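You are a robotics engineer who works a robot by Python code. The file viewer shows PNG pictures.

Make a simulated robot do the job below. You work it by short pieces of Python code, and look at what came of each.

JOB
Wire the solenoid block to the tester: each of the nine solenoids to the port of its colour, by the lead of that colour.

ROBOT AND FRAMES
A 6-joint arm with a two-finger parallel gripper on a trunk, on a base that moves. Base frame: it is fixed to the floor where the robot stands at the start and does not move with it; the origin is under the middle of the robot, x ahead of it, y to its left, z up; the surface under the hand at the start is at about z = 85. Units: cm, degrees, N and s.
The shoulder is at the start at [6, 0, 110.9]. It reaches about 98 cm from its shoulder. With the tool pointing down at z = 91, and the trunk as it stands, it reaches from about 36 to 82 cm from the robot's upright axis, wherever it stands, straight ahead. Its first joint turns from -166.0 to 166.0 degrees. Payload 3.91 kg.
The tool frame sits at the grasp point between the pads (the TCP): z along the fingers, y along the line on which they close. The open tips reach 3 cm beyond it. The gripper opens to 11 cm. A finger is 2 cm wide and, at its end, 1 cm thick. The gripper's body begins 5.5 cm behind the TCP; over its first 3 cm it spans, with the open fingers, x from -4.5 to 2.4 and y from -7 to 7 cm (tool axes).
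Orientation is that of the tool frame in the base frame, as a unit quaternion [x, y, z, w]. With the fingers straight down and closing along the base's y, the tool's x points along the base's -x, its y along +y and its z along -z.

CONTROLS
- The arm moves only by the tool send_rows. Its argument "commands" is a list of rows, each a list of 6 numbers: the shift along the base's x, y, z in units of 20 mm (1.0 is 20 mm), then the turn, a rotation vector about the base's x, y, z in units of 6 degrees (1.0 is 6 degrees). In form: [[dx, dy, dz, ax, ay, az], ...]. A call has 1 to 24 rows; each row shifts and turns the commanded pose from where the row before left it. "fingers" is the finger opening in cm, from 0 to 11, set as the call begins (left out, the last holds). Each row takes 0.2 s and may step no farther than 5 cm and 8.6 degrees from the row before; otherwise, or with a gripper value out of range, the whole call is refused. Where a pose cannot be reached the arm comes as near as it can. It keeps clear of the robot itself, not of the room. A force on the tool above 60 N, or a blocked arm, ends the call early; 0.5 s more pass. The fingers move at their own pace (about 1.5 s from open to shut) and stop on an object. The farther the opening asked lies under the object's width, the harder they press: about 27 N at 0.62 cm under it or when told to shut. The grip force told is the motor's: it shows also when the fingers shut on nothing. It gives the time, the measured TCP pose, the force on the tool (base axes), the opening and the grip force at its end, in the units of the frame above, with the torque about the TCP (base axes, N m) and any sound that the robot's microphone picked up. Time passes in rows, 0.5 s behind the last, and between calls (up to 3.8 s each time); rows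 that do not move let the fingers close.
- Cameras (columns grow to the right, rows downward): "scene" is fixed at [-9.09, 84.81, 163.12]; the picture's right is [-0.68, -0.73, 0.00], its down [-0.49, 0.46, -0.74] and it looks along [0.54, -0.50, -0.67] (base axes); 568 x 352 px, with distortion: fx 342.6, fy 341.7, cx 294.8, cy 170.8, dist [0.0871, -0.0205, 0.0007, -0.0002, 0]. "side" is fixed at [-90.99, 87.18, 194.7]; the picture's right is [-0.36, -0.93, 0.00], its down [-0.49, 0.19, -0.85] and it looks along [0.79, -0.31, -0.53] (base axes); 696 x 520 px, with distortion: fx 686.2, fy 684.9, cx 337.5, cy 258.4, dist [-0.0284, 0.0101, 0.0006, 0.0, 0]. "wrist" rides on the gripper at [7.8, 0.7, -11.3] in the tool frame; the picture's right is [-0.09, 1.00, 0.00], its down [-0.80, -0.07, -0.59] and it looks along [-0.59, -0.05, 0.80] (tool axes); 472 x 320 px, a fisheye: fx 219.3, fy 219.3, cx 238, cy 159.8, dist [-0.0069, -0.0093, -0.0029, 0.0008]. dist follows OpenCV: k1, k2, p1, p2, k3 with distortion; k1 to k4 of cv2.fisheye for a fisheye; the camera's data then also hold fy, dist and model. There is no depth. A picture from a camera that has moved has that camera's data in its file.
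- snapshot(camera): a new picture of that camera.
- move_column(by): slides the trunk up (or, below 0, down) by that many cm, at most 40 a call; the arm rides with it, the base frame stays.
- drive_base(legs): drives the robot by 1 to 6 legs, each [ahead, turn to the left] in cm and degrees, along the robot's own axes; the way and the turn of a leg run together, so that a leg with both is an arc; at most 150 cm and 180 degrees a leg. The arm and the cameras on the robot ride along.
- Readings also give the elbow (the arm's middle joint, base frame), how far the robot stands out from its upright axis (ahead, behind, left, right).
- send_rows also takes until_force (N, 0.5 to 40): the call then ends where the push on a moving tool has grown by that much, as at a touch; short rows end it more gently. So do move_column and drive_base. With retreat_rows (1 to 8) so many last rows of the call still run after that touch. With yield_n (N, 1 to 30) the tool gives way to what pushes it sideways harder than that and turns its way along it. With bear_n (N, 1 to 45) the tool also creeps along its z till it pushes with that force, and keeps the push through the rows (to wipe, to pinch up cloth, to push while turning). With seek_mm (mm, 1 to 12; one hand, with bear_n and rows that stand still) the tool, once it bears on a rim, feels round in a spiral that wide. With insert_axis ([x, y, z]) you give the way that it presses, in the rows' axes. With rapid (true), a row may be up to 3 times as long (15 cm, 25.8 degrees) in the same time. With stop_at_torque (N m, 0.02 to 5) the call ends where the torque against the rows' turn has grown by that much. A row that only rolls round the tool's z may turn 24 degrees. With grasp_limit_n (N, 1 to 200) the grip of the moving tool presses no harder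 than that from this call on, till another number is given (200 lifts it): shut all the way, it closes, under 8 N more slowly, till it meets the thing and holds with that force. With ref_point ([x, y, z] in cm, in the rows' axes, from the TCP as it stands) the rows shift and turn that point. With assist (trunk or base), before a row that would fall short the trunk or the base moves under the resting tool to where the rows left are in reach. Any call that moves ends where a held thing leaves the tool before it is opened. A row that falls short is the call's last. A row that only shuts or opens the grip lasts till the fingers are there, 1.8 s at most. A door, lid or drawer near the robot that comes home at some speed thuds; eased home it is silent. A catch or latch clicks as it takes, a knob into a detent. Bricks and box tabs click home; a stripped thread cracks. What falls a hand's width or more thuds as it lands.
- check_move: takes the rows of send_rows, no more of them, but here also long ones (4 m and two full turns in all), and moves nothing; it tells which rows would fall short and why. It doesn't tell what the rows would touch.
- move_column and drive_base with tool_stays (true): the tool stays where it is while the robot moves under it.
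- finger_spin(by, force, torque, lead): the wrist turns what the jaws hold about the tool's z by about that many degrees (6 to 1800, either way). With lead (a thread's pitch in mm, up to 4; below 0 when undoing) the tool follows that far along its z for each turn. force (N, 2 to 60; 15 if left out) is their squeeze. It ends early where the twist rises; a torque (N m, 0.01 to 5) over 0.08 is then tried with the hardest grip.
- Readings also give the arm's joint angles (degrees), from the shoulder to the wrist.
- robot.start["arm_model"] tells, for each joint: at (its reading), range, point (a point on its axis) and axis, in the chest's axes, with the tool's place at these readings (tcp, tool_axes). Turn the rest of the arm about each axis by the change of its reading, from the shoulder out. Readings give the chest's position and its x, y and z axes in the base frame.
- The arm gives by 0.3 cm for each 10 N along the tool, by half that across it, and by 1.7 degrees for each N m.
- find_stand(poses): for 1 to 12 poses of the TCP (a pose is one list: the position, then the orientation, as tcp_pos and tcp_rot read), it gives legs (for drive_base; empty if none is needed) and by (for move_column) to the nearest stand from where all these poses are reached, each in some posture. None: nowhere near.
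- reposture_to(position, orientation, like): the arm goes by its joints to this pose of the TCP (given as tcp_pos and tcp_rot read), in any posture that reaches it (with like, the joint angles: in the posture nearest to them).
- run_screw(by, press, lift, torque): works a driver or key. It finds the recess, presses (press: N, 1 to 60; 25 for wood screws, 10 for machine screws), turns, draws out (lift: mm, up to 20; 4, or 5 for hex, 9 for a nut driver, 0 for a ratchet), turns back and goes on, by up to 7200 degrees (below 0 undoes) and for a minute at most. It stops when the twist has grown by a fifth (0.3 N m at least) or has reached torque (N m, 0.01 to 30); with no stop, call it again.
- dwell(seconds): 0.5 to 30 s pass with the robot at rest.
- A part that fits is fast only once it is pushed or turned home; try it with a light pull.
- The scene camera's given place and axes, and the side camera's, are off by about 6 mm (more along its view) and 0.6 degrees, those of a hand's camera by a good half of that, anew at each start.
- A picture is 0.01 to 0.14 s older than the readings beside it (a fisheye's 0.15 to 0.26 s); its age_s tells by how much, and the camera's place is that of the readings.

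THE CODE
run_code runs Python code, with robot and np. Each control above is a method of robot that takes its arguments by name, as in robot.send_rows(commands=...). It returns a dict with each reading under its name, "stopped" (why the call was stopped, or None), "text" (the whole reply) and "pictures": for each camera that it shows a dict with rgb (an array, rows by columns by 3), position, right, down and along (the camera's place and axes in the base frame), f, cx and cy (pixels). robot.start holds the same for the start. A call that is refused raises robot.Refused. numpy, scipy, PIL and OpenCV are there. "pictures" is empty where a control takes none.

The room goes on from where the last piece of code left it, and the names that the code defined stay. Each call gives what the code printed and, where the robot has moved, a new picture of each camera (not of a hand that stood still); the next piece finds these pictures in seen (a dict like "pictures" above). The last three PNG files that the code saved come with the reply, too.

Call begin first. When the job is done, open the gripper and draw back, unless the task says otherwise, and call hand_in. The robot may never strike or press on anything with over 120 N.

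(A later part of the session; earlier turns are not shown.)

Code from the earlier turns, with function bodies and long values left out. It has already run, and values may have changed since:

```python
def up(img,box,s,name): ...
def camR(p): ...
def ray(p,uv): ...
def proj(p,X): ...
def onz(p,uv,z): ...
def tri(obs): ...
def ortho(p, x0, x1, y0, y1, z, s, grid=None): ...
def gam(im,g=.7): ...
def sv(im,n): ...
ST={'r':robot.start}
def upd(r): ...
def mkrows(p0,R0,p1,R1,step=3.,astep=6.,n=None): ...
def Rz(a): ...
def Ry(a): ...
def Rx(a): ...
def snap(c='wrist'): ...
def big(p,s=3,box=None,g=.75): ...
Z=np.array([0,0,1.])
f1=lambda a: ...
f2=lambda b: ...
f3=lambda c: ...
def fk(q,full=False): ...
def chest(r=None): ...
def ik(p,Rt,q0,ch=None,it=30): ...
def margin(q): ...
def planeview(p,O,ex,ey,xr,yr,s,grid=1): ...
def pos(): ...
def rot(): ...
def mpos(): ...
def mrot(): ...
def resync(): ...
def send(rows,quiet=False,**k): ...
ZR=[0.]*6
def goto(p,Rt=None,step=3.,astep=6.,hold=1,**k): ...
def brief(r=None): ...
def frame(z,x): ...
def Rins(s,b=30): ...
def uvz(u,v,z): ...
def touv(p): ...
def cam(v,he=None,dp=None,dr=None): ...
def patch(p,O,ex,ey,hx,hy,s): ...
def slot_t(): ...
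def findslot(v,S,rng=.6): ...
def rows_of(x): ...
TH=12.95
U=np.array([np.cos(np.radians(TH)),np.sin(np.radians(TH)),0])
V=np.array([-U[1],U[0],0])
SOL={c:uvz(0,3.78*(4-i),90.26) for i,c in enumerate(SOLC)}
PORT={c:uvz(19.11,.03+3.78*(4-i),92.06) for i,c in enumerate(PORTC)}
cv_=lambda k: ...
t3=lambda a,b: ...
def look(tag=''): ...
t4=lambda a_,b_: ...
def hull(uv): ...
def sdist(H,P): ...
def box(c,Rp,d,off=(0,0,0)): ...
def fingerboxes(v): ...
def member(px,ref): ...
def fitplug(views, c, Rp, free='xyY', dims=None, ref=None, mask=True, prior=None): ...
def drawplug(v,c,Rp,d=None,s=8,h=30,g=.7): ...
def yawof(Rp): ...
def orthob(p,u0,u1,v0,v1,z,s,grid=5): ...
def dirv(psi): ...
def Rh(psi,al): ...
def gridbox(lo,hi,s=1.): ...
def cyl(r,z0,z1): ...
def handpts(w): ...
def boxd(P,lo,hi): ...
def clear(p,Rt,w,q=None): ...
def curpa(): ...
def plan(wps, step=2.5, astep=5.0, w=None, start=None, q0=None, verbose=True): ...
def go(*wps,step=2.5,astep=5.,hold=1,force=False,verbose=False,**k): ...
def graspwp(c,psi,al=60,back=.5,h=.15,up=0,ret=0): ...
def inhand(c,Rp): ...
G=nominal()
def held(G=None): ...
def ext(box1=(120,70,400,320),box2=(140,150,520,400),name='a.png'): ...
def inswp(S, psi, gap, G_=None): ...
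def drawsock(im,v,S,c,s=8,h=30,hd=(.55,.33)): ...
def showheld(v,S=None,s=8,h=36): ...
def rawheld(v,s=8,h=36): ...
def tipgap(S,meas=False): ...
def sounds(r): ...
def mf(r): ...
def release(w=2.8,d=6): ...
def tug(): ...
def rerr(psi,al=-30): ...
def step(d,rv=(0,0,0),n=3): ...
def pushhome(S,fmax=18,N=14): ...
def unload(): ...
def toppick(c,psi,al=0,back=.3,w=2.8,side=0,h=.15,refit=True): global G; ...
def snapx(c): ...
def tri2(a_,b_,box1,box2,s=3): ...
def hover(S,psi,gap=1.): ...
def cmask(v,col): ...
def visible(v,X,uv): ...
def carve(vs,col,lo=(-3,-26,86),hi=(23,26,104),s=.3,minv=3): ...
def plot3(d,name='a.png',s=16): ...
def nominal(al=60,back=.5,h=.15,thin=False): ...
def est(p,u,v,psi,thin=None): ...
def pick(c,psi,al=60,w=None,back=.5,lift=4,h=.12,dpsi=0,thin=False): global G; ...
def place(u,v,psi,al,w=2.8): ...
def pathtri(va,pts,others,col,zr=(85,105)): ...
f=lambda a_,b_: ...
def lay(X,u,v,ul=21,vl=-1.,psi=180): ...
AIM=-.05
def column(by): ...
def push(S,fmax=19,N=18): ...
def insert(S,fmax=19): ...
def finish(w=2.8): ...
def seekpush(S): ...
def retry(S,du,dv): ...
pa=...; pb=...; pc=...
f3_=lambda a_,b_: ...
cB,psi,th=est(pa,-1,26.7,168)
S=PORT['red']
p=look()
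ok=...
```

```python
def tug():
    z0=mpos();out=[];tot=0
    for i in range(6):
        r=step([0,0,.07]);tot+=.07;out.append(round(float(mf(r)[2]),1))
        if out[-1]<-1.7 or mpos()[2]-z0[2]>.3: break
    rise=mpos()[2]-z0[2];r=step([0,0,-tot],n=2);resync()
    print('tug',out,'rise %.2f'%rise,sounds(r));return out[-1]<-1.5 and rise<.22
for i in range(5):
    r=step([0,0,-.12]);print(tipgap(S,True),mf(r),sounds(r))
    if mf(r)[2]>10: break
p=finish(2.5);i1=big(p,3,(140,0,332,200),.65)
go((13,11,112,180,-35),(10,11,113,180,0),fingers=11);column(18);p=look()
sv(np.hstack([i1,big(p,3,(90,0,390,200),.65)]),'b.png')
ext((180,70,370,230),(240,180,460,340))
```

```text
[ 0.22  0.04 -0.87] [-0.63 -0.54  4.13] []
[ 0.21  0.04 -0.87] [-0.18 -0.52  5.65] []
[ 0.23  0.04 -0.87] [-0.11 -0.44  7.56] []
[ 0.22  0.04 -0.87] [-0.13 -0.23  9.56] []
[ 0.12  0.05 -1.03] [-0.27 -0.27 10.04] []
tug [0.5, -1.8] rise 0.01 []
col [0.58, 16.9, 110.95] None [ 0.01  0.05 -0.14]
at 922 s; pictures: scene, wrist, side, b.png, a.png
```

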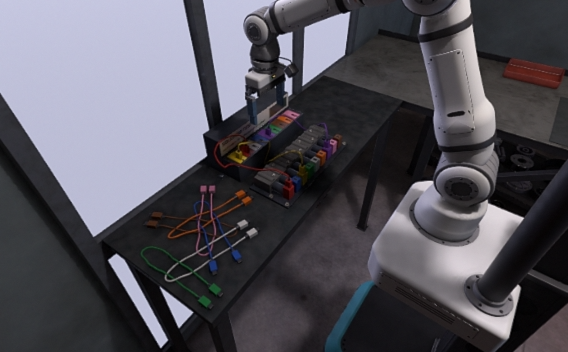

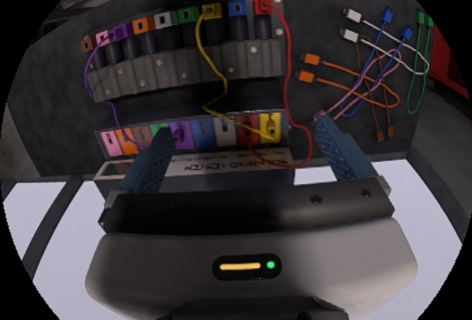

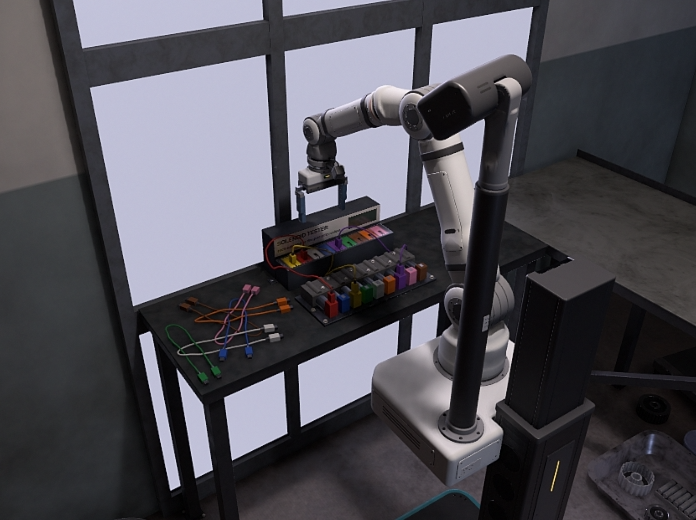

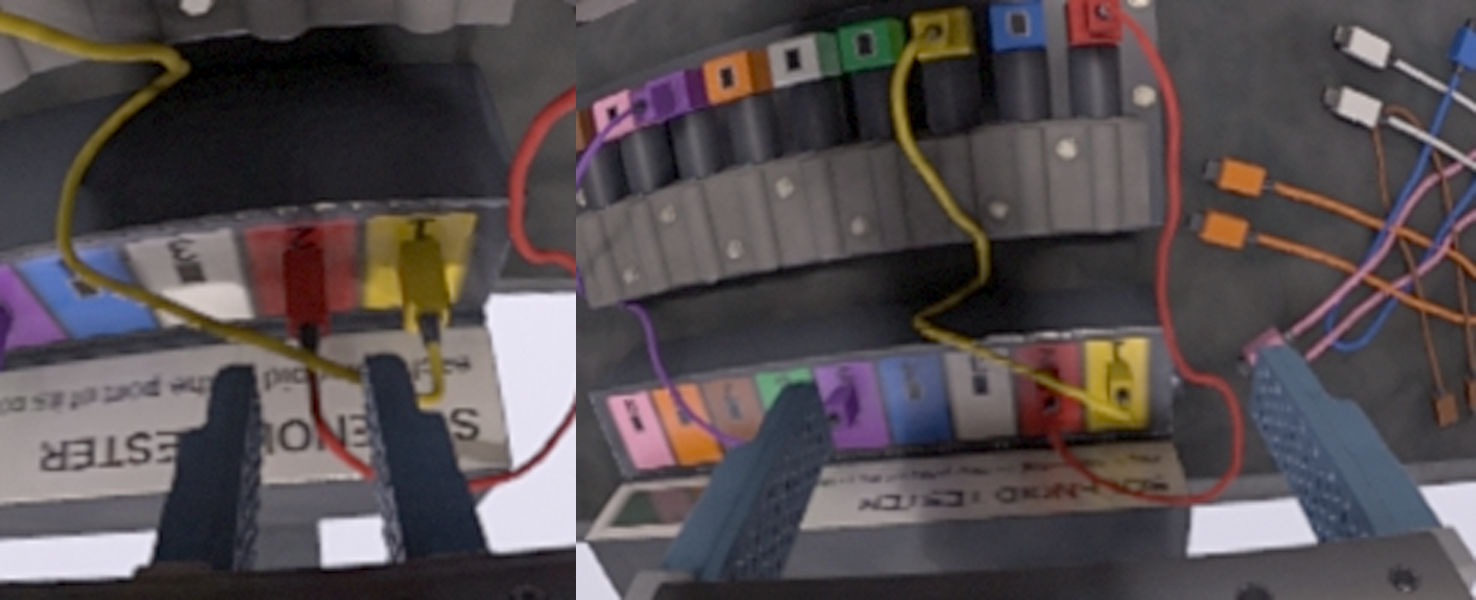

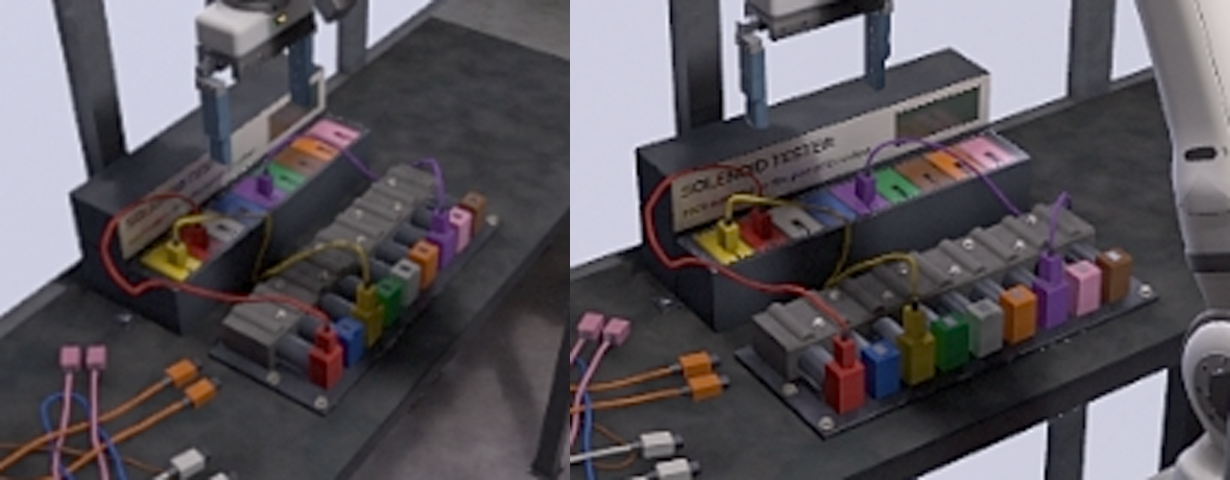

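```python
go((6,30,113,180,0),(1,50,98,180,0));p=look()
cA,psi,th=est(p,-3.5,50.35,178,thin=False)
go(graspwp(cA,psi,45,up=7),fingers=4.2,verbose=True)
pick(cA,psi,45,w=2.5)
def watch(wps,b1=(120,110,300,320),b2=(150,190,330,400),s=2,**k):
    ims=[]
    for wp in wps:
        r=go(wp,step=k.get('step',.8),astep=4,until_force=3);print(wp,r['wrist_force'],bool(r['stopped']),r['width'])
        ims.append(big(snap('scene'),s,b1,.6))
        if r['stopped']: break
    sv(np.hstack(ims),'a.png');return r
watch([(6,49,100,190,20),(14,49,110,200,0),(14,50,120,200,-15),(10,50,128,200,-25)]);
```

```text
plug flat [-3.21 50.1  85.62] 176.8 0.115
plan ok n 10 margin 22 err 0.00 jump 4 minJ6 56 q [-40.  61.   0.  62.  28.  93.  34.] {}
refit [0.08 0.09 0.  ] 0.14
held w 1.51 27.1
(6, 49, 100, 190, 20) [0.1, -0.1, 0.7] False 1.51
(14, 49, 110, 200, 0) [-0.2, -0.1, -0.9] False 1.51
(14, 50, 120, 200, -15) [-0.1, -0.3, -0.7] False 1.51
(10, 50, 128, 200, -25) [-0.5, 0.1, -0.3] False 1.51
at 954 s; pictures: scene, wrist, side, c.png, a.png
```

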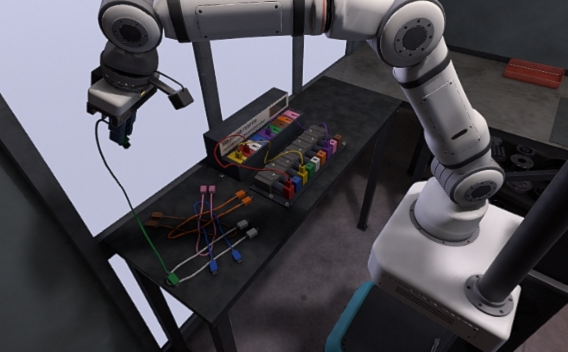

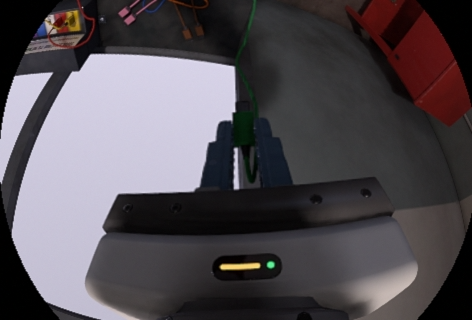

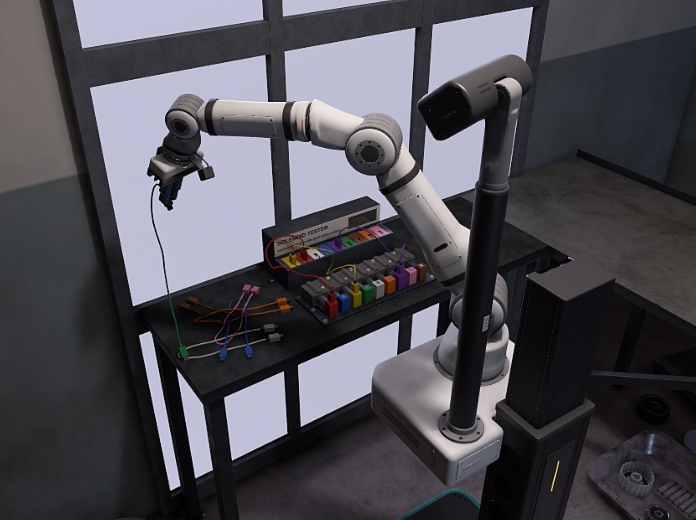

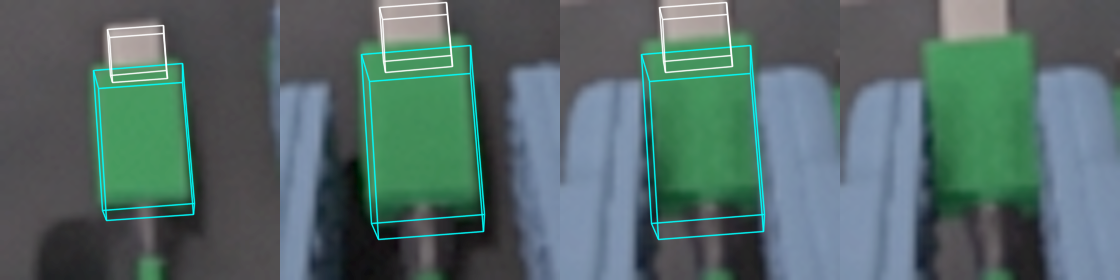

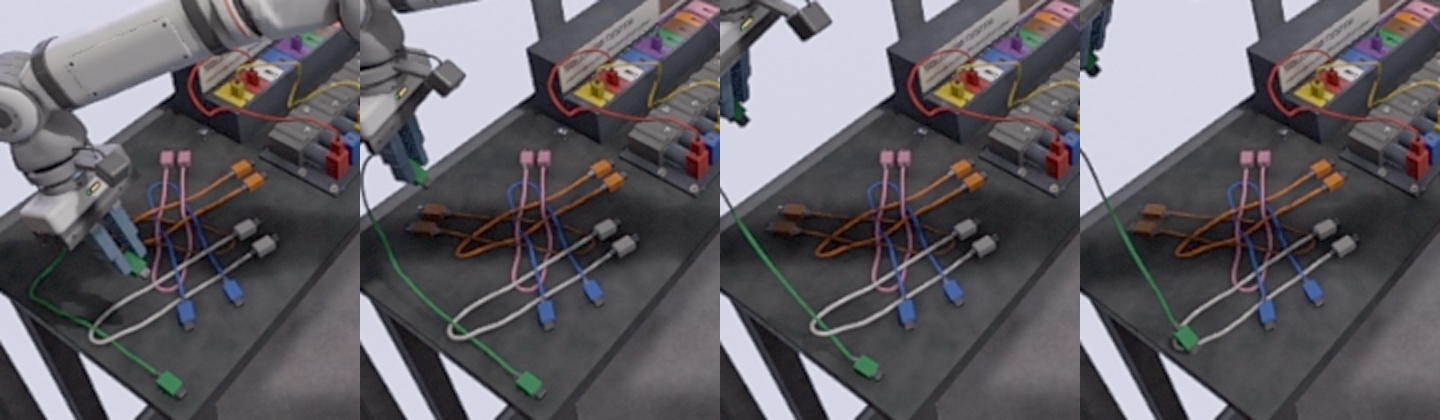

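```python
watch([(8,48,135,200,-30),(2,45,148,200,-30)])
go((-7,20,150,180,-30),(-7,-20,150,180,-30),(-6,-50,142,140,-30),step=1.5,verbose=True);upd(robot.dwell(seconds=3))
ext((300,20,440,160),(400,130,540,290),'b.png')
```

```text
(8, 48, 135, 200, -30) [0.1, 0.2, -0.6] False 1.51
(2, 45, 148, 200, -30) [-0.3, 0.2, 0.2] False 1.51
plan ok n 66 margin 26 err 0.00 jump 4 minJ6 80 q [ 59.  29.   0.  42.  10.  81. -20.] {}
at 985 s; pictures: scene, wrist, side, a.png, b.png
```

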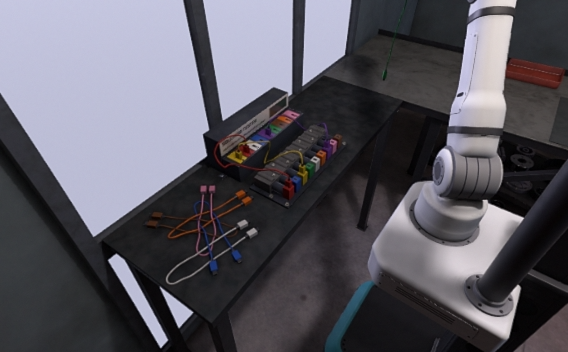

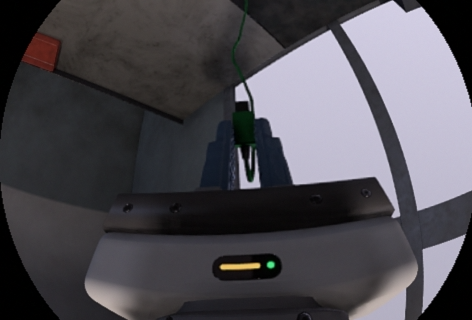

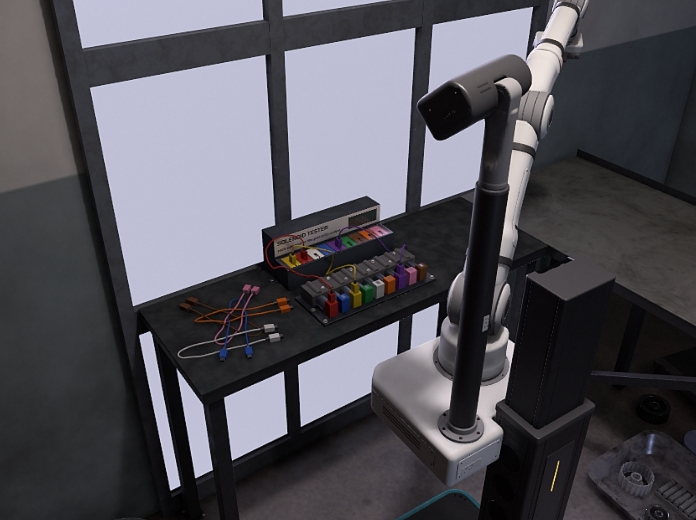

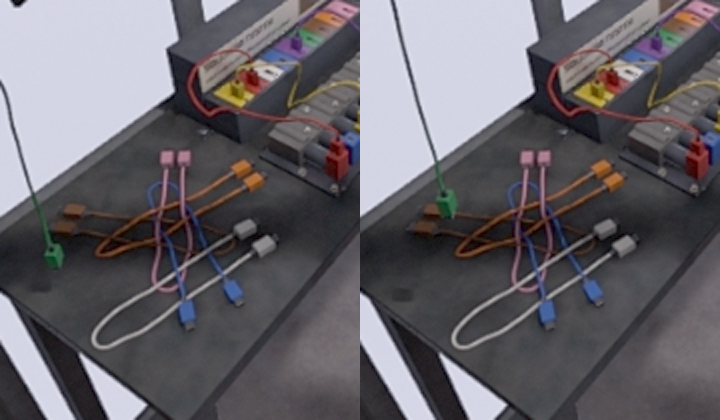

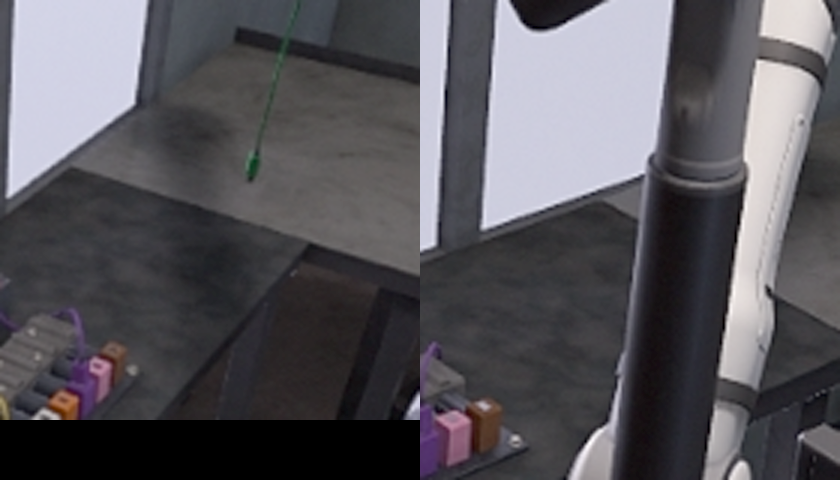

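```python
s=snapx('scene');print([touv(onz(s,(384.2,74.5),z))[0] for z in(96,98,100)])
go((-4,-51,132,140,-30),step=1.);upd(robot.dwell(seconds=2))
go((-4,-51,128,140,-30),(1,-51,125,140,-30),(9,-50,119,140,-30),(16,-48,110,150,-25),(16,-46,100,170,0),(6,-46,94,190,25),step=1.,verbose=True)
place(-3,-46,195,45)
go((6,-45,104,180,0),fingers=11);p=look();sv(orthob(p,-10,30,-66,-26,85.6,16),'a.png')
```

```text
[array([  1.94, -56.2 ,  96.  ]), array([  0.62, -52.34,  98.  ]), array([ -0.71, -48.47, 100.  ])]
PLAN BAD n 56 margin 5 err 0.88 jump 12 minJ6 50 q [ 41.  71.   0.  37. -19.  88. -48.] {}
Traceback (most recent call last):
  File "code84", line 4, in <module>
    go((-4,-51,128,140,-30),(1,-51,125,140,-30),(9,-50,119,140,-30),(16,-48,110,150,-25),(16,-46,100,170,0),(6,-46,94,190,25),step=1.,verbose=True)
    ~~^^^^^^^^^^^^^^^^^^^^^^^^^^^^^^^^^^^^^^^^^^^^^^^^^^^^^^^^^^^^^^^^^^^^^^^^^^^^^^^^^^^^^^^^^^^^^^^^^^^^^^^^^^^^^^^^^^^^^^^^^^^^^^^^^^^^^^^^^^^^^
  File "code19", line 46, in go
    if not(ok or force): raise RuntimeError('bad plan')
                         ^^^^^^^^^^^^^^^^^^^^^^^^^^^^^^
RuntimeError: bad plan
at 991 s; pictures: scene, wrist, side
```

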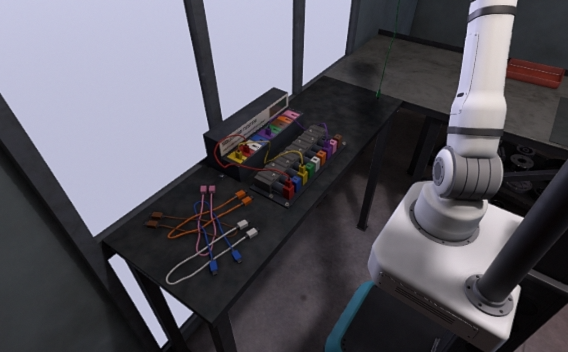

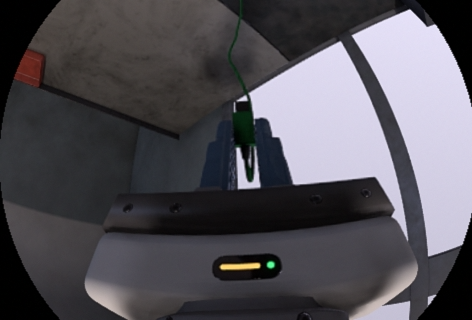

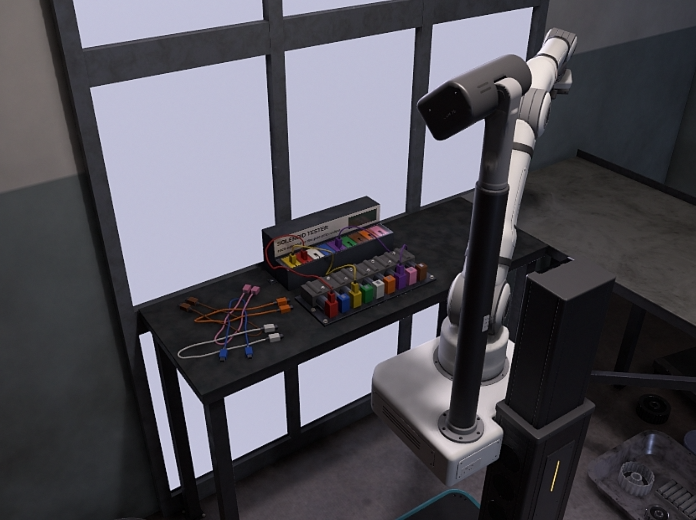

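```python
go((-6,-51,129,140,-30),(-1,-51,125,140,-30),(7,-50,119,140,-30),(14,-48,110,150,-25),(13,-46,100,170,-10),(3,-45,94,200,20),step=1.,verbose=True)
place(-3,-46,205,45)
go((6,-45,104,180,0),fingers=11);p=look();sv(orthob(p,-10,30,-66,-26,85.6,16),'a.png')
```

```text
plan ok n 57 margin 42 err 0.01 jump 3 minJ6 49 q [ 42.  59.   0.  60. -19.  71. -56.] {}
STOP: stopped in row 8: the force on the tool changed by as much as was asked; the commanded pose now lies on the row's line, as far along as the tool got
at 1013 s; pictures: scene, wrist, side, a.png
```

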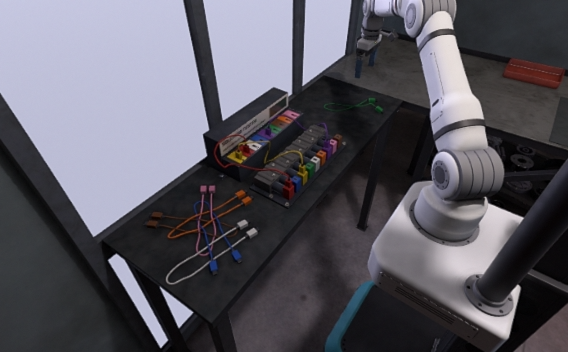

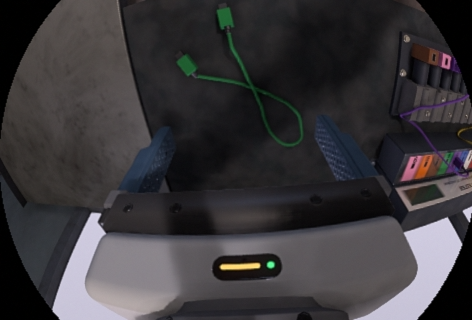

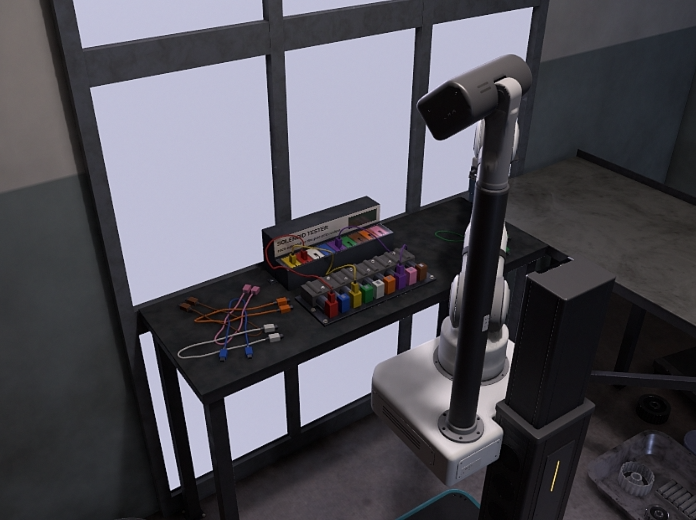

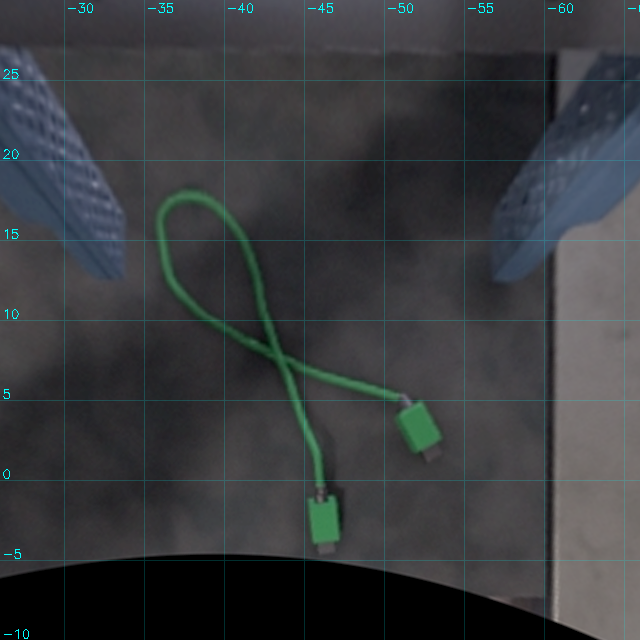

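```python
go((2,-20,112,180,0),(2,20,112,180,0),(6,33,100,220,0));p=look()
cA,psi,th=est(p,4.3,31.5,256)
go((5,35,100,psi,30),graspwp(cA,psi,60,up=7),fingers=4.2,verbose=True)
pick(cA,psi,60,w=2.7,thin=th)
watch([(5,40,100,240,30),(6,46,110,220,0),(5,46,120,200,-15),(4,42,128,200,-25)]);
```

```text
plug flat [ 4.38 31.2  85.62] 252.6 0.126
plug thin [ 4.33 31.17 85.81] 256.9 0.237
plan ok n 15 margin 11 err 0.00 jump 4 minJ6 52 q [-42.  63.   0.  66. -28. 104. -25.] {}
refit [-0.12 -0.02  0.  ] 0.245
held w 1.5 26.5
(5, 40, 100, 240, 30) [0.2, 0.8, -0.4] False 1.5
(6, 46, 110, 220, 0) [-0.1, -0.5, 0.2] False 1.5
(5, 46, 120, 200, -15) [-0.3, -0.6, -1.0] False 1.5
(4, 42, 128, 200, -25) [-1.0, 0.7, -0.3] False 1.5
at 1051 s; pictures: scene, wrist, side, c.png, a.png
```

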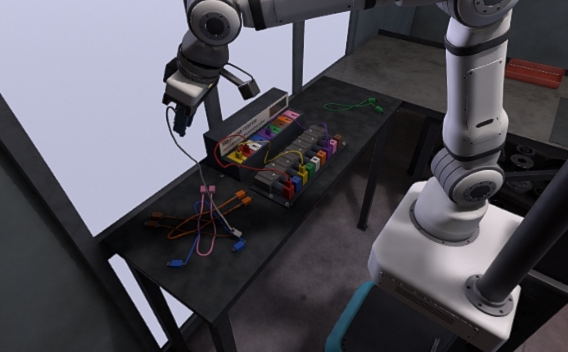

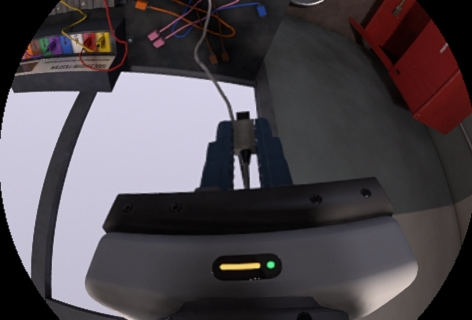

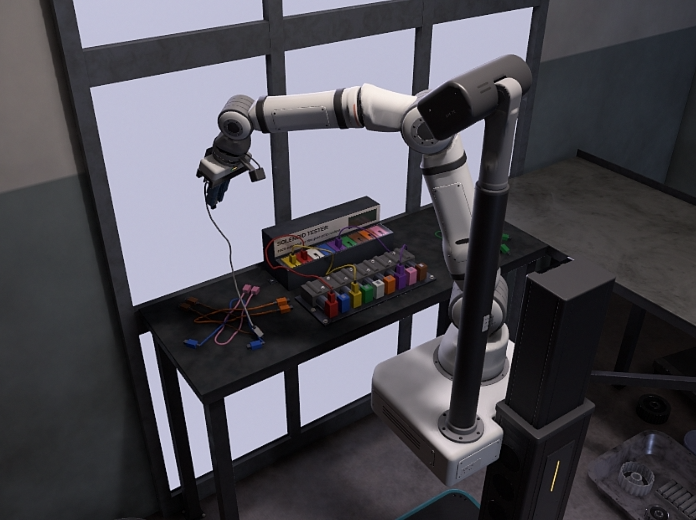

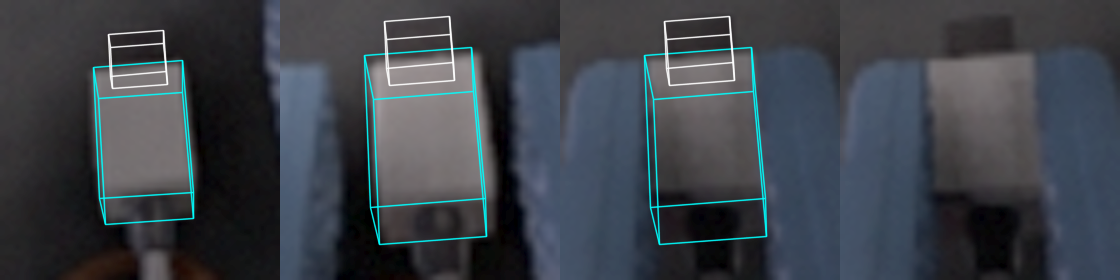

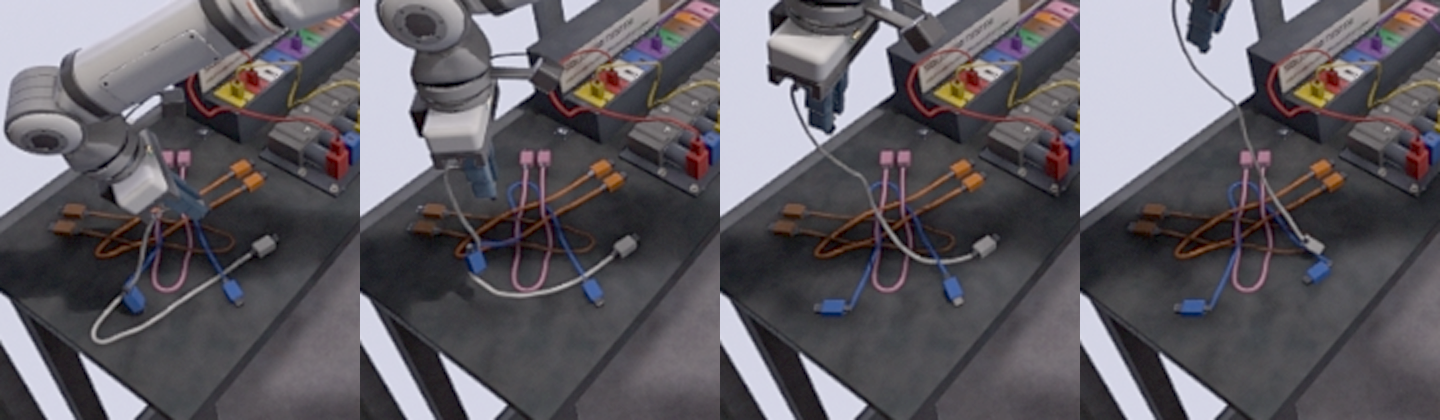

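```python
watch([(3,40,136,200,-30),(-5,31,142,200,-30)]);upd(robot.dwell(seconds=3))
ext((200,100,340,280),(230,200,370,380),'b.png')
```

```text
(3, 40, 136, 200, -30) [-0.2, -0.3, 0.5] False 1.5
(-5, 31, 142, 200, -30) [0.3, 0.4, -0.4] False 1.5
at 1065 s; pictures: scene, wrist, side, a.png, b.png
```

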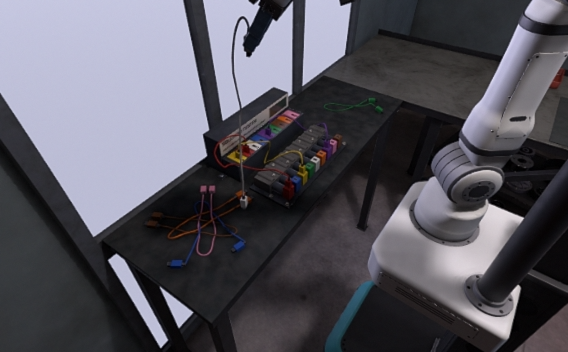

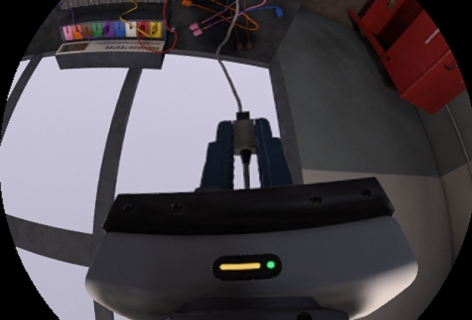

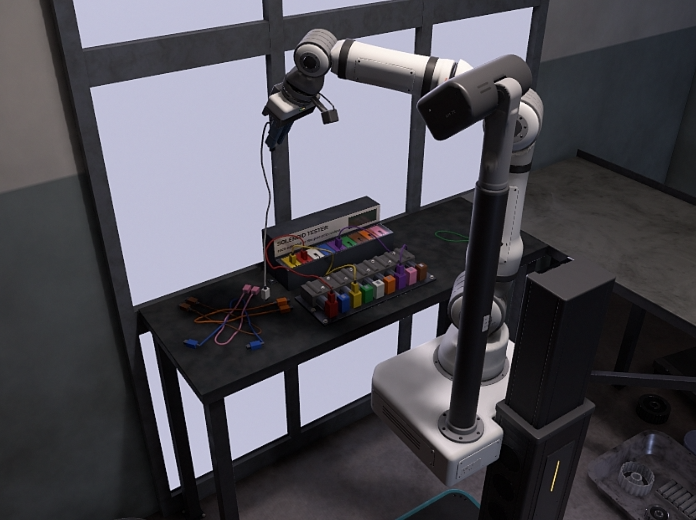

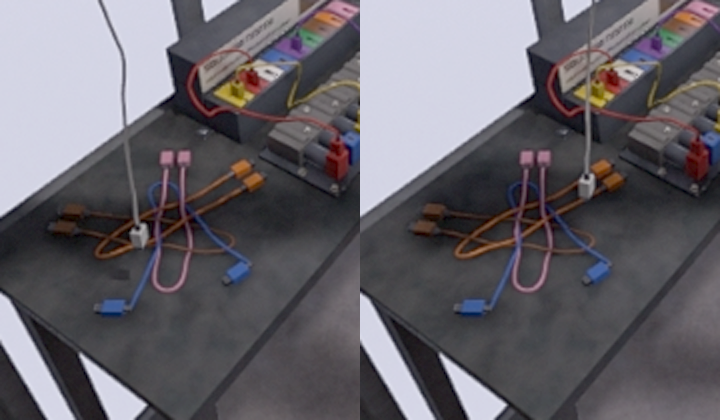

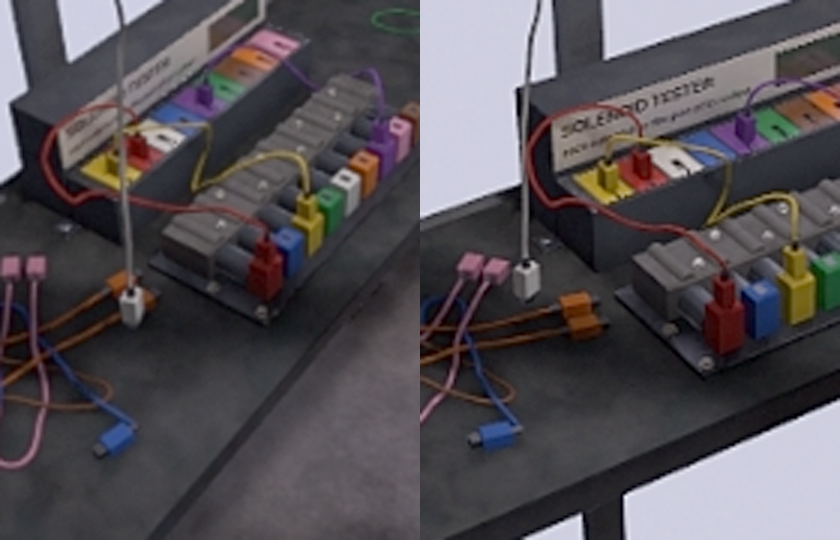

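```python
X=tri2((132,303),(526,279),(200,100,340,280),(230,200,370,380))
lay(X,-4,30,psi=200,vl=-2,ul=20)
i0=big(snap('scene'),4,(180,130,320,270),.7)
S=PORT['white'];AIM=-.1
def hover(S,psi,gap=1.,du=0.):
    Sa=S+AIM*dirv(psi)
    go(inswp(Sa+du*U,psi,gap+7.5),step=1.2,astep=4,verbose=True);go(inswp(Sa+du*U,psi,gap+.5),step=.8);go(inswp(Sa,psi,gap),step=.5,hold=2)
    p=look();sv(np.hstack([showheld(p,S,s=6,h=42),big(p,3,(150,0,330,168),.55)]),'b.png');return p
go((15,20,112,240,-30),(17,10,109,270,-30),step=1.2,verbose=True)
p=hover(S,270,du=.8);brief()
sv(np.hstack([i0,big(snap('scene'),4,(180,130,320,270),.7)]),'a.png')
```

```text
[  0.03  34.01 100.03] [array([-0.3,  0.5]), array([ 0.4, -0.4])]
offset [  5.06   3.   -41.96] touch at -9.055357903337752 27.001933409691905 129.1555514913333
plan ok n 18 margin 36 err 0.00 jump 12 minJ6 26 q [   5.   33.    0.   87.   33.   67. -111.] {}
plan ok n 6 margin 47 err 0.00 jump 1 minJ6 67 q [   8.   40.    0.   81.   32.   68. -115.] {}
t 1088.0 pos [65.46, 31.55, 97.51] F [-0.3, -1.1, -0.2] w 1.5 gf 26.8 J [8.4, 44.9, 0.0, 85.9, 34.7, 59.8, -120.4] stop None
   > mean force: [0.02, 0.07, -0.6]
at 1088 s; pictures: scene, wrist, side, b.png, a.png
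```

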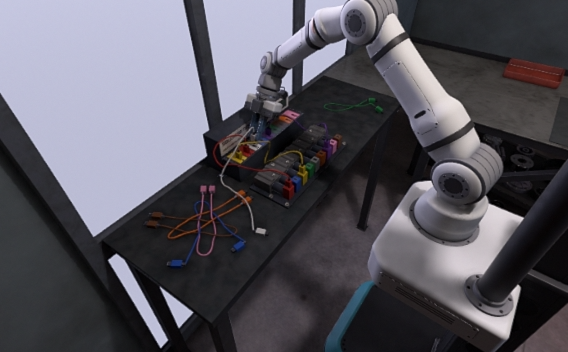

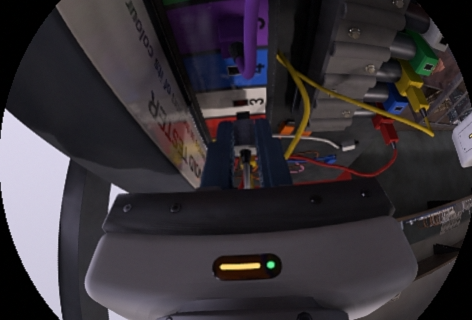

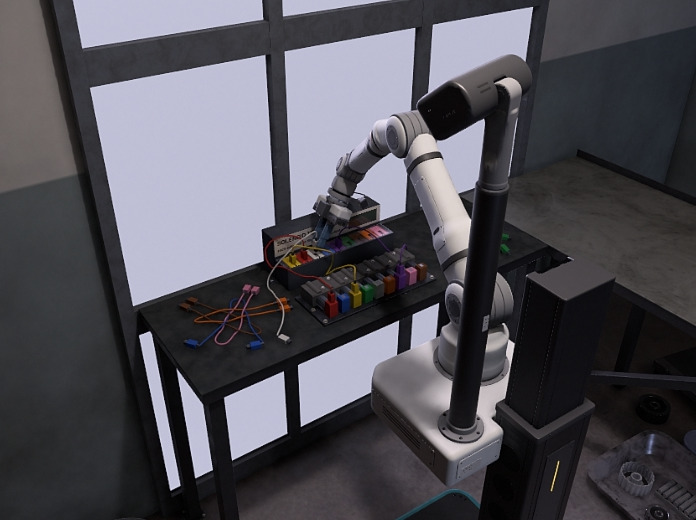

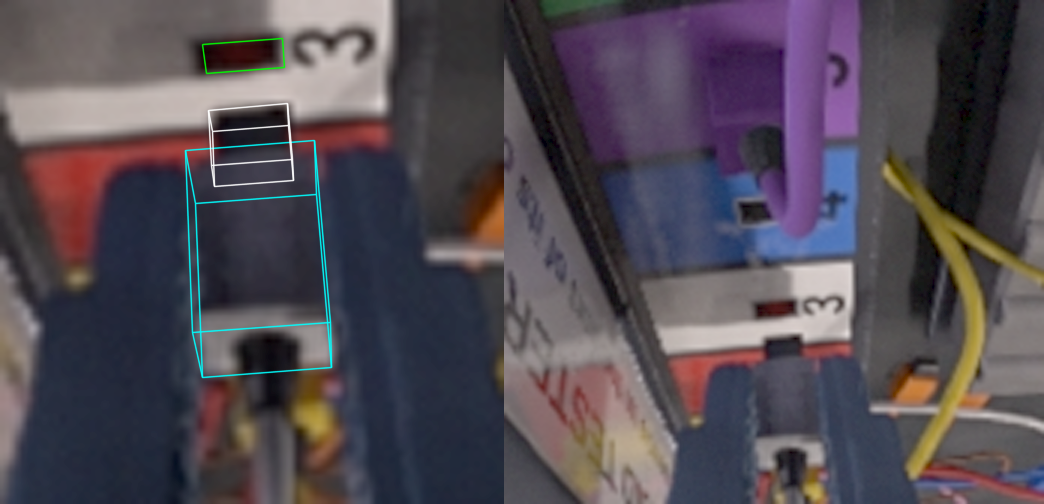

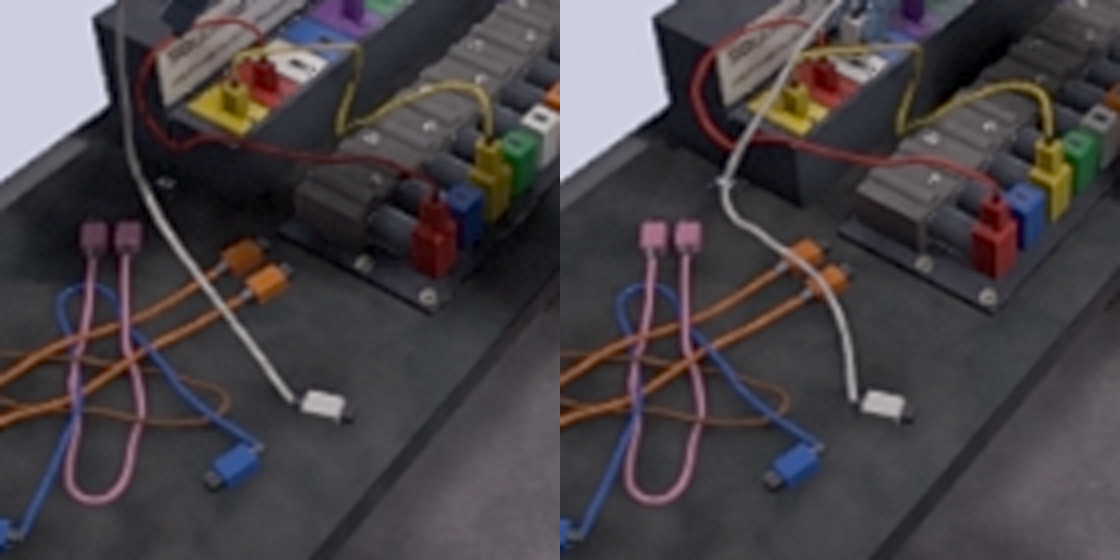

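```python
def doinsert(S,w=2.8):
    ok=insert(S)
    if not ok: ok=seekpush(S)
    if not ok:
        p=look();sv(np.hstack([showheld(p,S,s=6,h=42),rawheld(p,s=6,h=42)]),'b.png');raise RuntimeError('not in')
    p=finish(w);return big(p,3,(140,0,332,200),.65)
i1=doinsert(S)
go((16,2,113,270,-30),(2,28,113,200,0),(1,30,100,200,0),fingers=9,verbose=True);p=look()
sv(np.hstack([i1,orthob(p,-10,20,14,44,85.6,20)]),'b.png')
ext((170,90,330,250),(220,190,380,350))
```

```text
touch [-0.08  0.05 -0.27] [2.5, -1.1, 0.6] []
-0.28:1,-2,3 -0.31:1,-2,4 -0.42:3,-1,5 -0.49:2,1,6 -0.48:1,0,7 -0.55:0,0,9 -0.58:-0,0,11 -0.73:0,1,13 -0.75:0,1,14 -0.97:0,1,11 [ 0.12  0.08 -0.97] ['heard: snap']
tug [-2.0] rise 0.00 []
plan ok n 28 margin 36 err 0.00 jump 9 minJ6 43 q [-31.  26.   0. 111.  -0.  43.  10.] {'fing-wall': 1.3}
at 1115 s; pictures: scene, wrist, side, b.png, a.png
```

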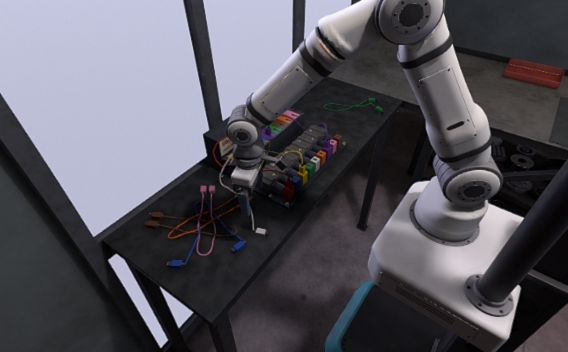

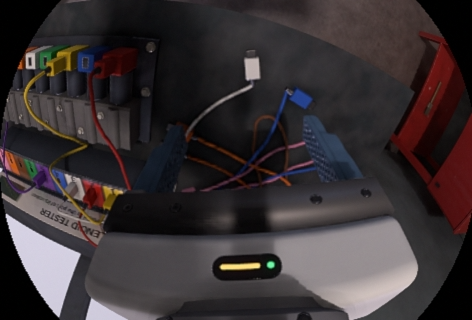

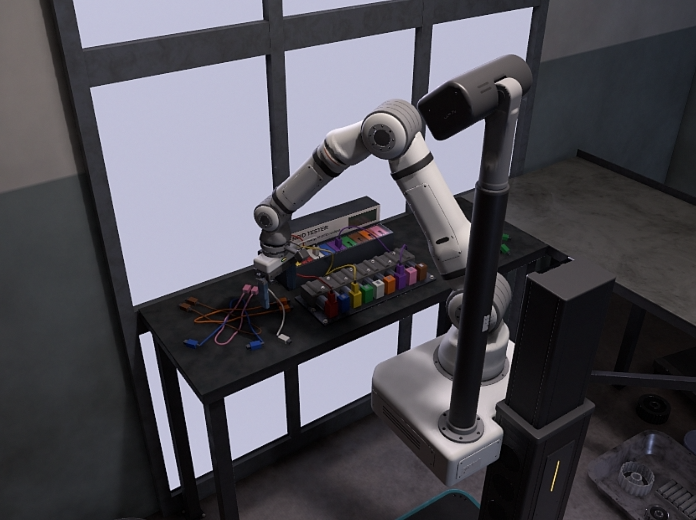

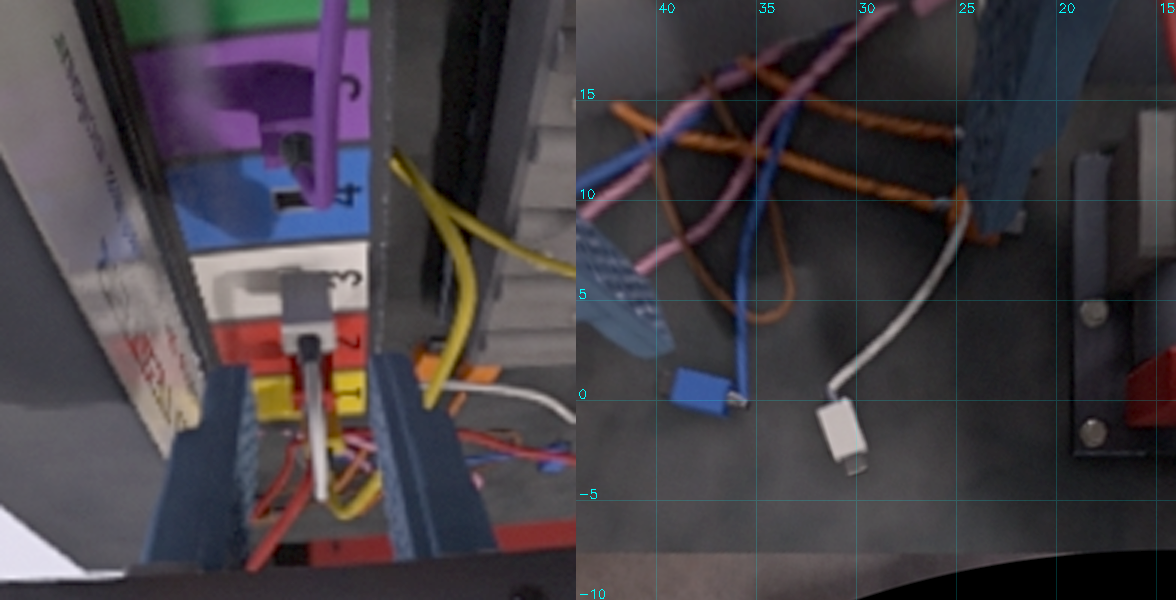

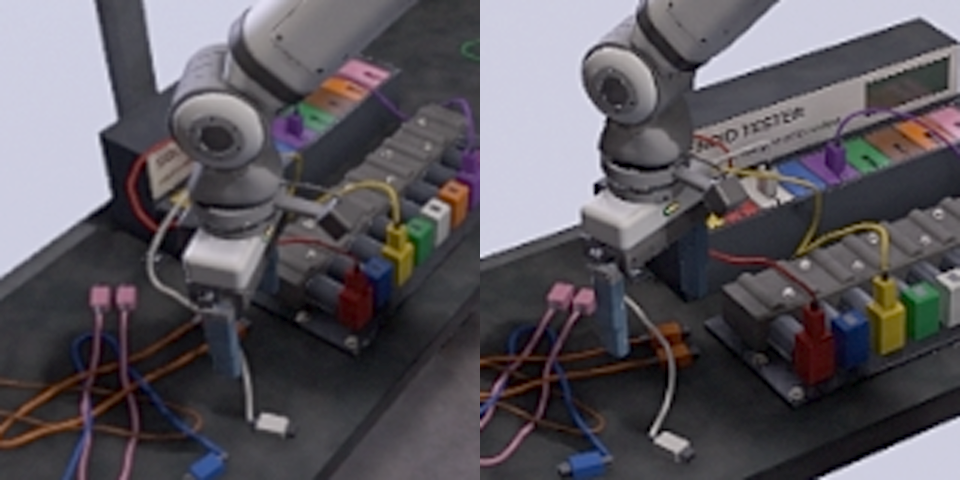

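```python
cB,psi,th=est(p,-1.3,30.8,205)
sv(np.hstack([drawplug(p,cB,Rz(TH+psi)*Rx(90*th),s=8,h=25),big(p,8,(227,42,277,92))]),'b.png')
go(graspwp(cB,psi,60,up=8),fingers=4.2,verbose=True)
pick(cB,psi,60,thin=th)
```

```text
plug flat [-1.55 30.65 85.62] 200.3 0.131
plug thin [-1.59 30.62 85.81] 192.7 0.299
plan ok n 13 margin 7 err 0.00 jump 6 minJ6 48 q [-30.  60.   0.  71.   7. 108.   6.] {}
refit [-0.71 -0.21  0.  ] 0.232
Traceback (most recent call last):
  File "code90", line 5, in <module>
    pick(cB,psi,60,thin=th)
    ~~~~^^^^^^^^^^^^^^^^^^^
  File "code54", line 20, in pick
    if np.linalg.norm(c1-c)>.6: sv(i0,'c.png');raise RuntimeError('plug not where expected')
                                               ^^^^^^^^^^^^^^^^^^^^^^^^^^^^^^^^^^^^^^^^^^^^^
RuntimeError: plug not where expected
at 1119 s; pictures: scene, wrist, side, b.png, c.png
```

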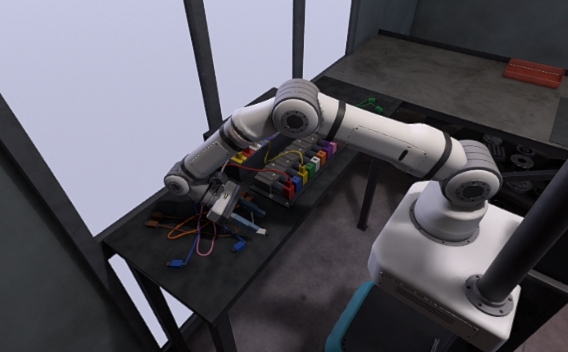

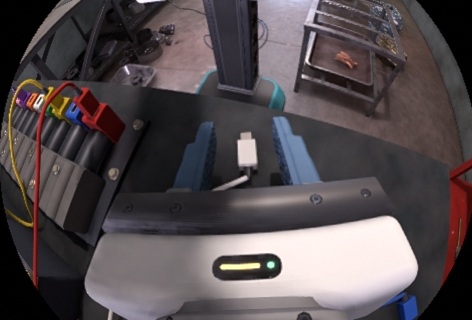

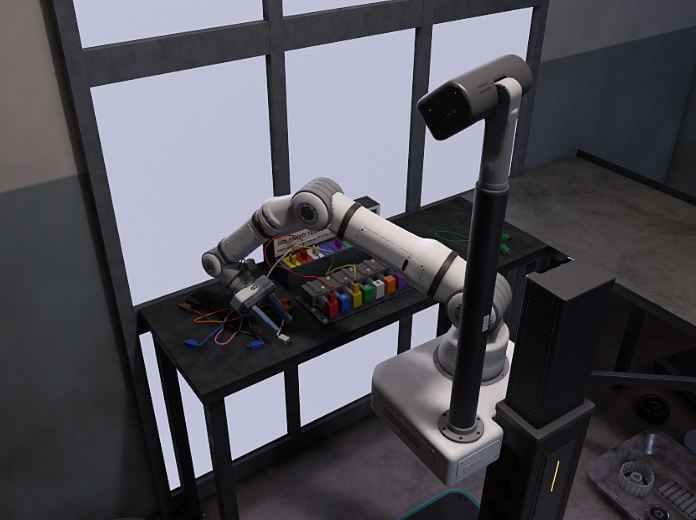

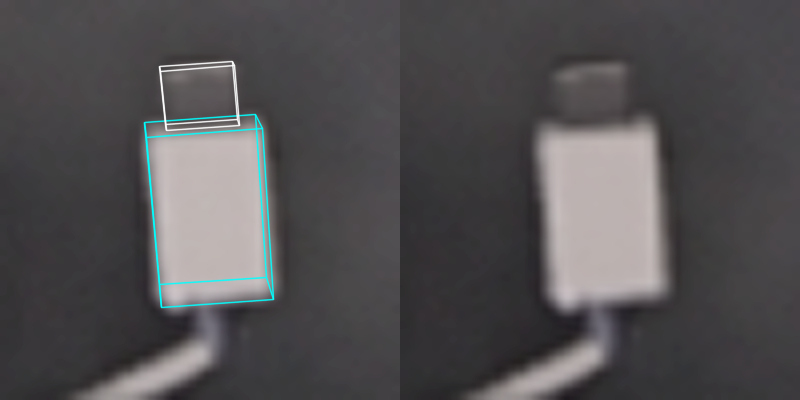

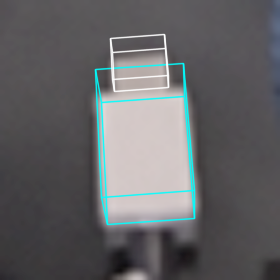

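```python
def pick(c,psi,al=60,w=None,back=.5,lift=4,h=.12,dpsi=0,thin=False,refit=True):
    global G
    ph=psi+dpsi;w=w or (2.5 if thin else 2.8)+abs(dpsi)*.03;R0=Rz(TH+psi)*Rx(90*thin)
    go(graspwp(c,ph,al,back,up=3.8),fingers=4.2,hold=2)
    p=look();c1=c
    if refit: c1,Rp,d,e=fitplug([p],c,R0,'xy');print('refit',touv(c1)-touv(c),round(e,3))
    i0=drawplug(p,c1,R0,s=5,h=28)
    if np.linalg.norm(c1-c)>.6: sv(i0,'c.png');raise RuntimeError('plug not where expected')
    c=c1
    go(graspwp(c,ph,al,back,up=2.5),fingers=w,hold=3)
    r=go(graspwp(c,ph,al,back,h),step=.4,until_force=4)
    G=nominal(al,back,h,thin);p1=look()
    if r['stopped']: sv(np.hstack([i0,showheld(p1,s=5,h=28)]),'c.png');brief();raise RuntimeError('touched')
    r=send([ZR]*3,fingers=0)
    goto(pos()+lift*Z,step=1);print('held w',ST['r']['width'],ST['r']['grasp_force']);p3=look()
    sv(np.hstack([i0,showheld(p1,s=5,h=28),showheld(p3,s=5,h=28),rawheld(p3,s=5,h=28)]),'c.png')
    if abs(ST['r']['width']-(1.2 if thin else 1.5))>.12: raise RuntimeError('odd width')
pick(cB,psi,60,refit=False)
S=SOL['white']
r=go((0,29,102,210,25),(3,22,110,240,-10),(5,10,111,270,-30),(4,1,108,270,-30),step=1.2,until_force=3,verbose=True)
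if not r['stopped']: p=hover(S,270);brief()
ext((180,70,370,230),(240,180,460,340))
```

```text
held w 1.5 27.1
plan ok n 38 margin 13 err 0.00 jump 8 minJ6 46 q [  17.   20.    0.  110.   32.   63. -127.] {}
plan ok n 6 margin 29 err 0.00 jump 2 minJ6 58 q [  22.   22.    0.  118.   33.   58. -135.] {}
t 1148.0 pos [48.74, 20.14, 95.65] F [-0.5, -0.4, -0.6] w 1.5 gf 27.1 J [22.0, 30.3, 0.0, 119.8, 37.3, 49.1, -142.6] stop None
   > mean force: [0.57, 0.25, 0.11]
at 1148 s; pictures: scene, wrist, side, c.png, b.png, a.png
```

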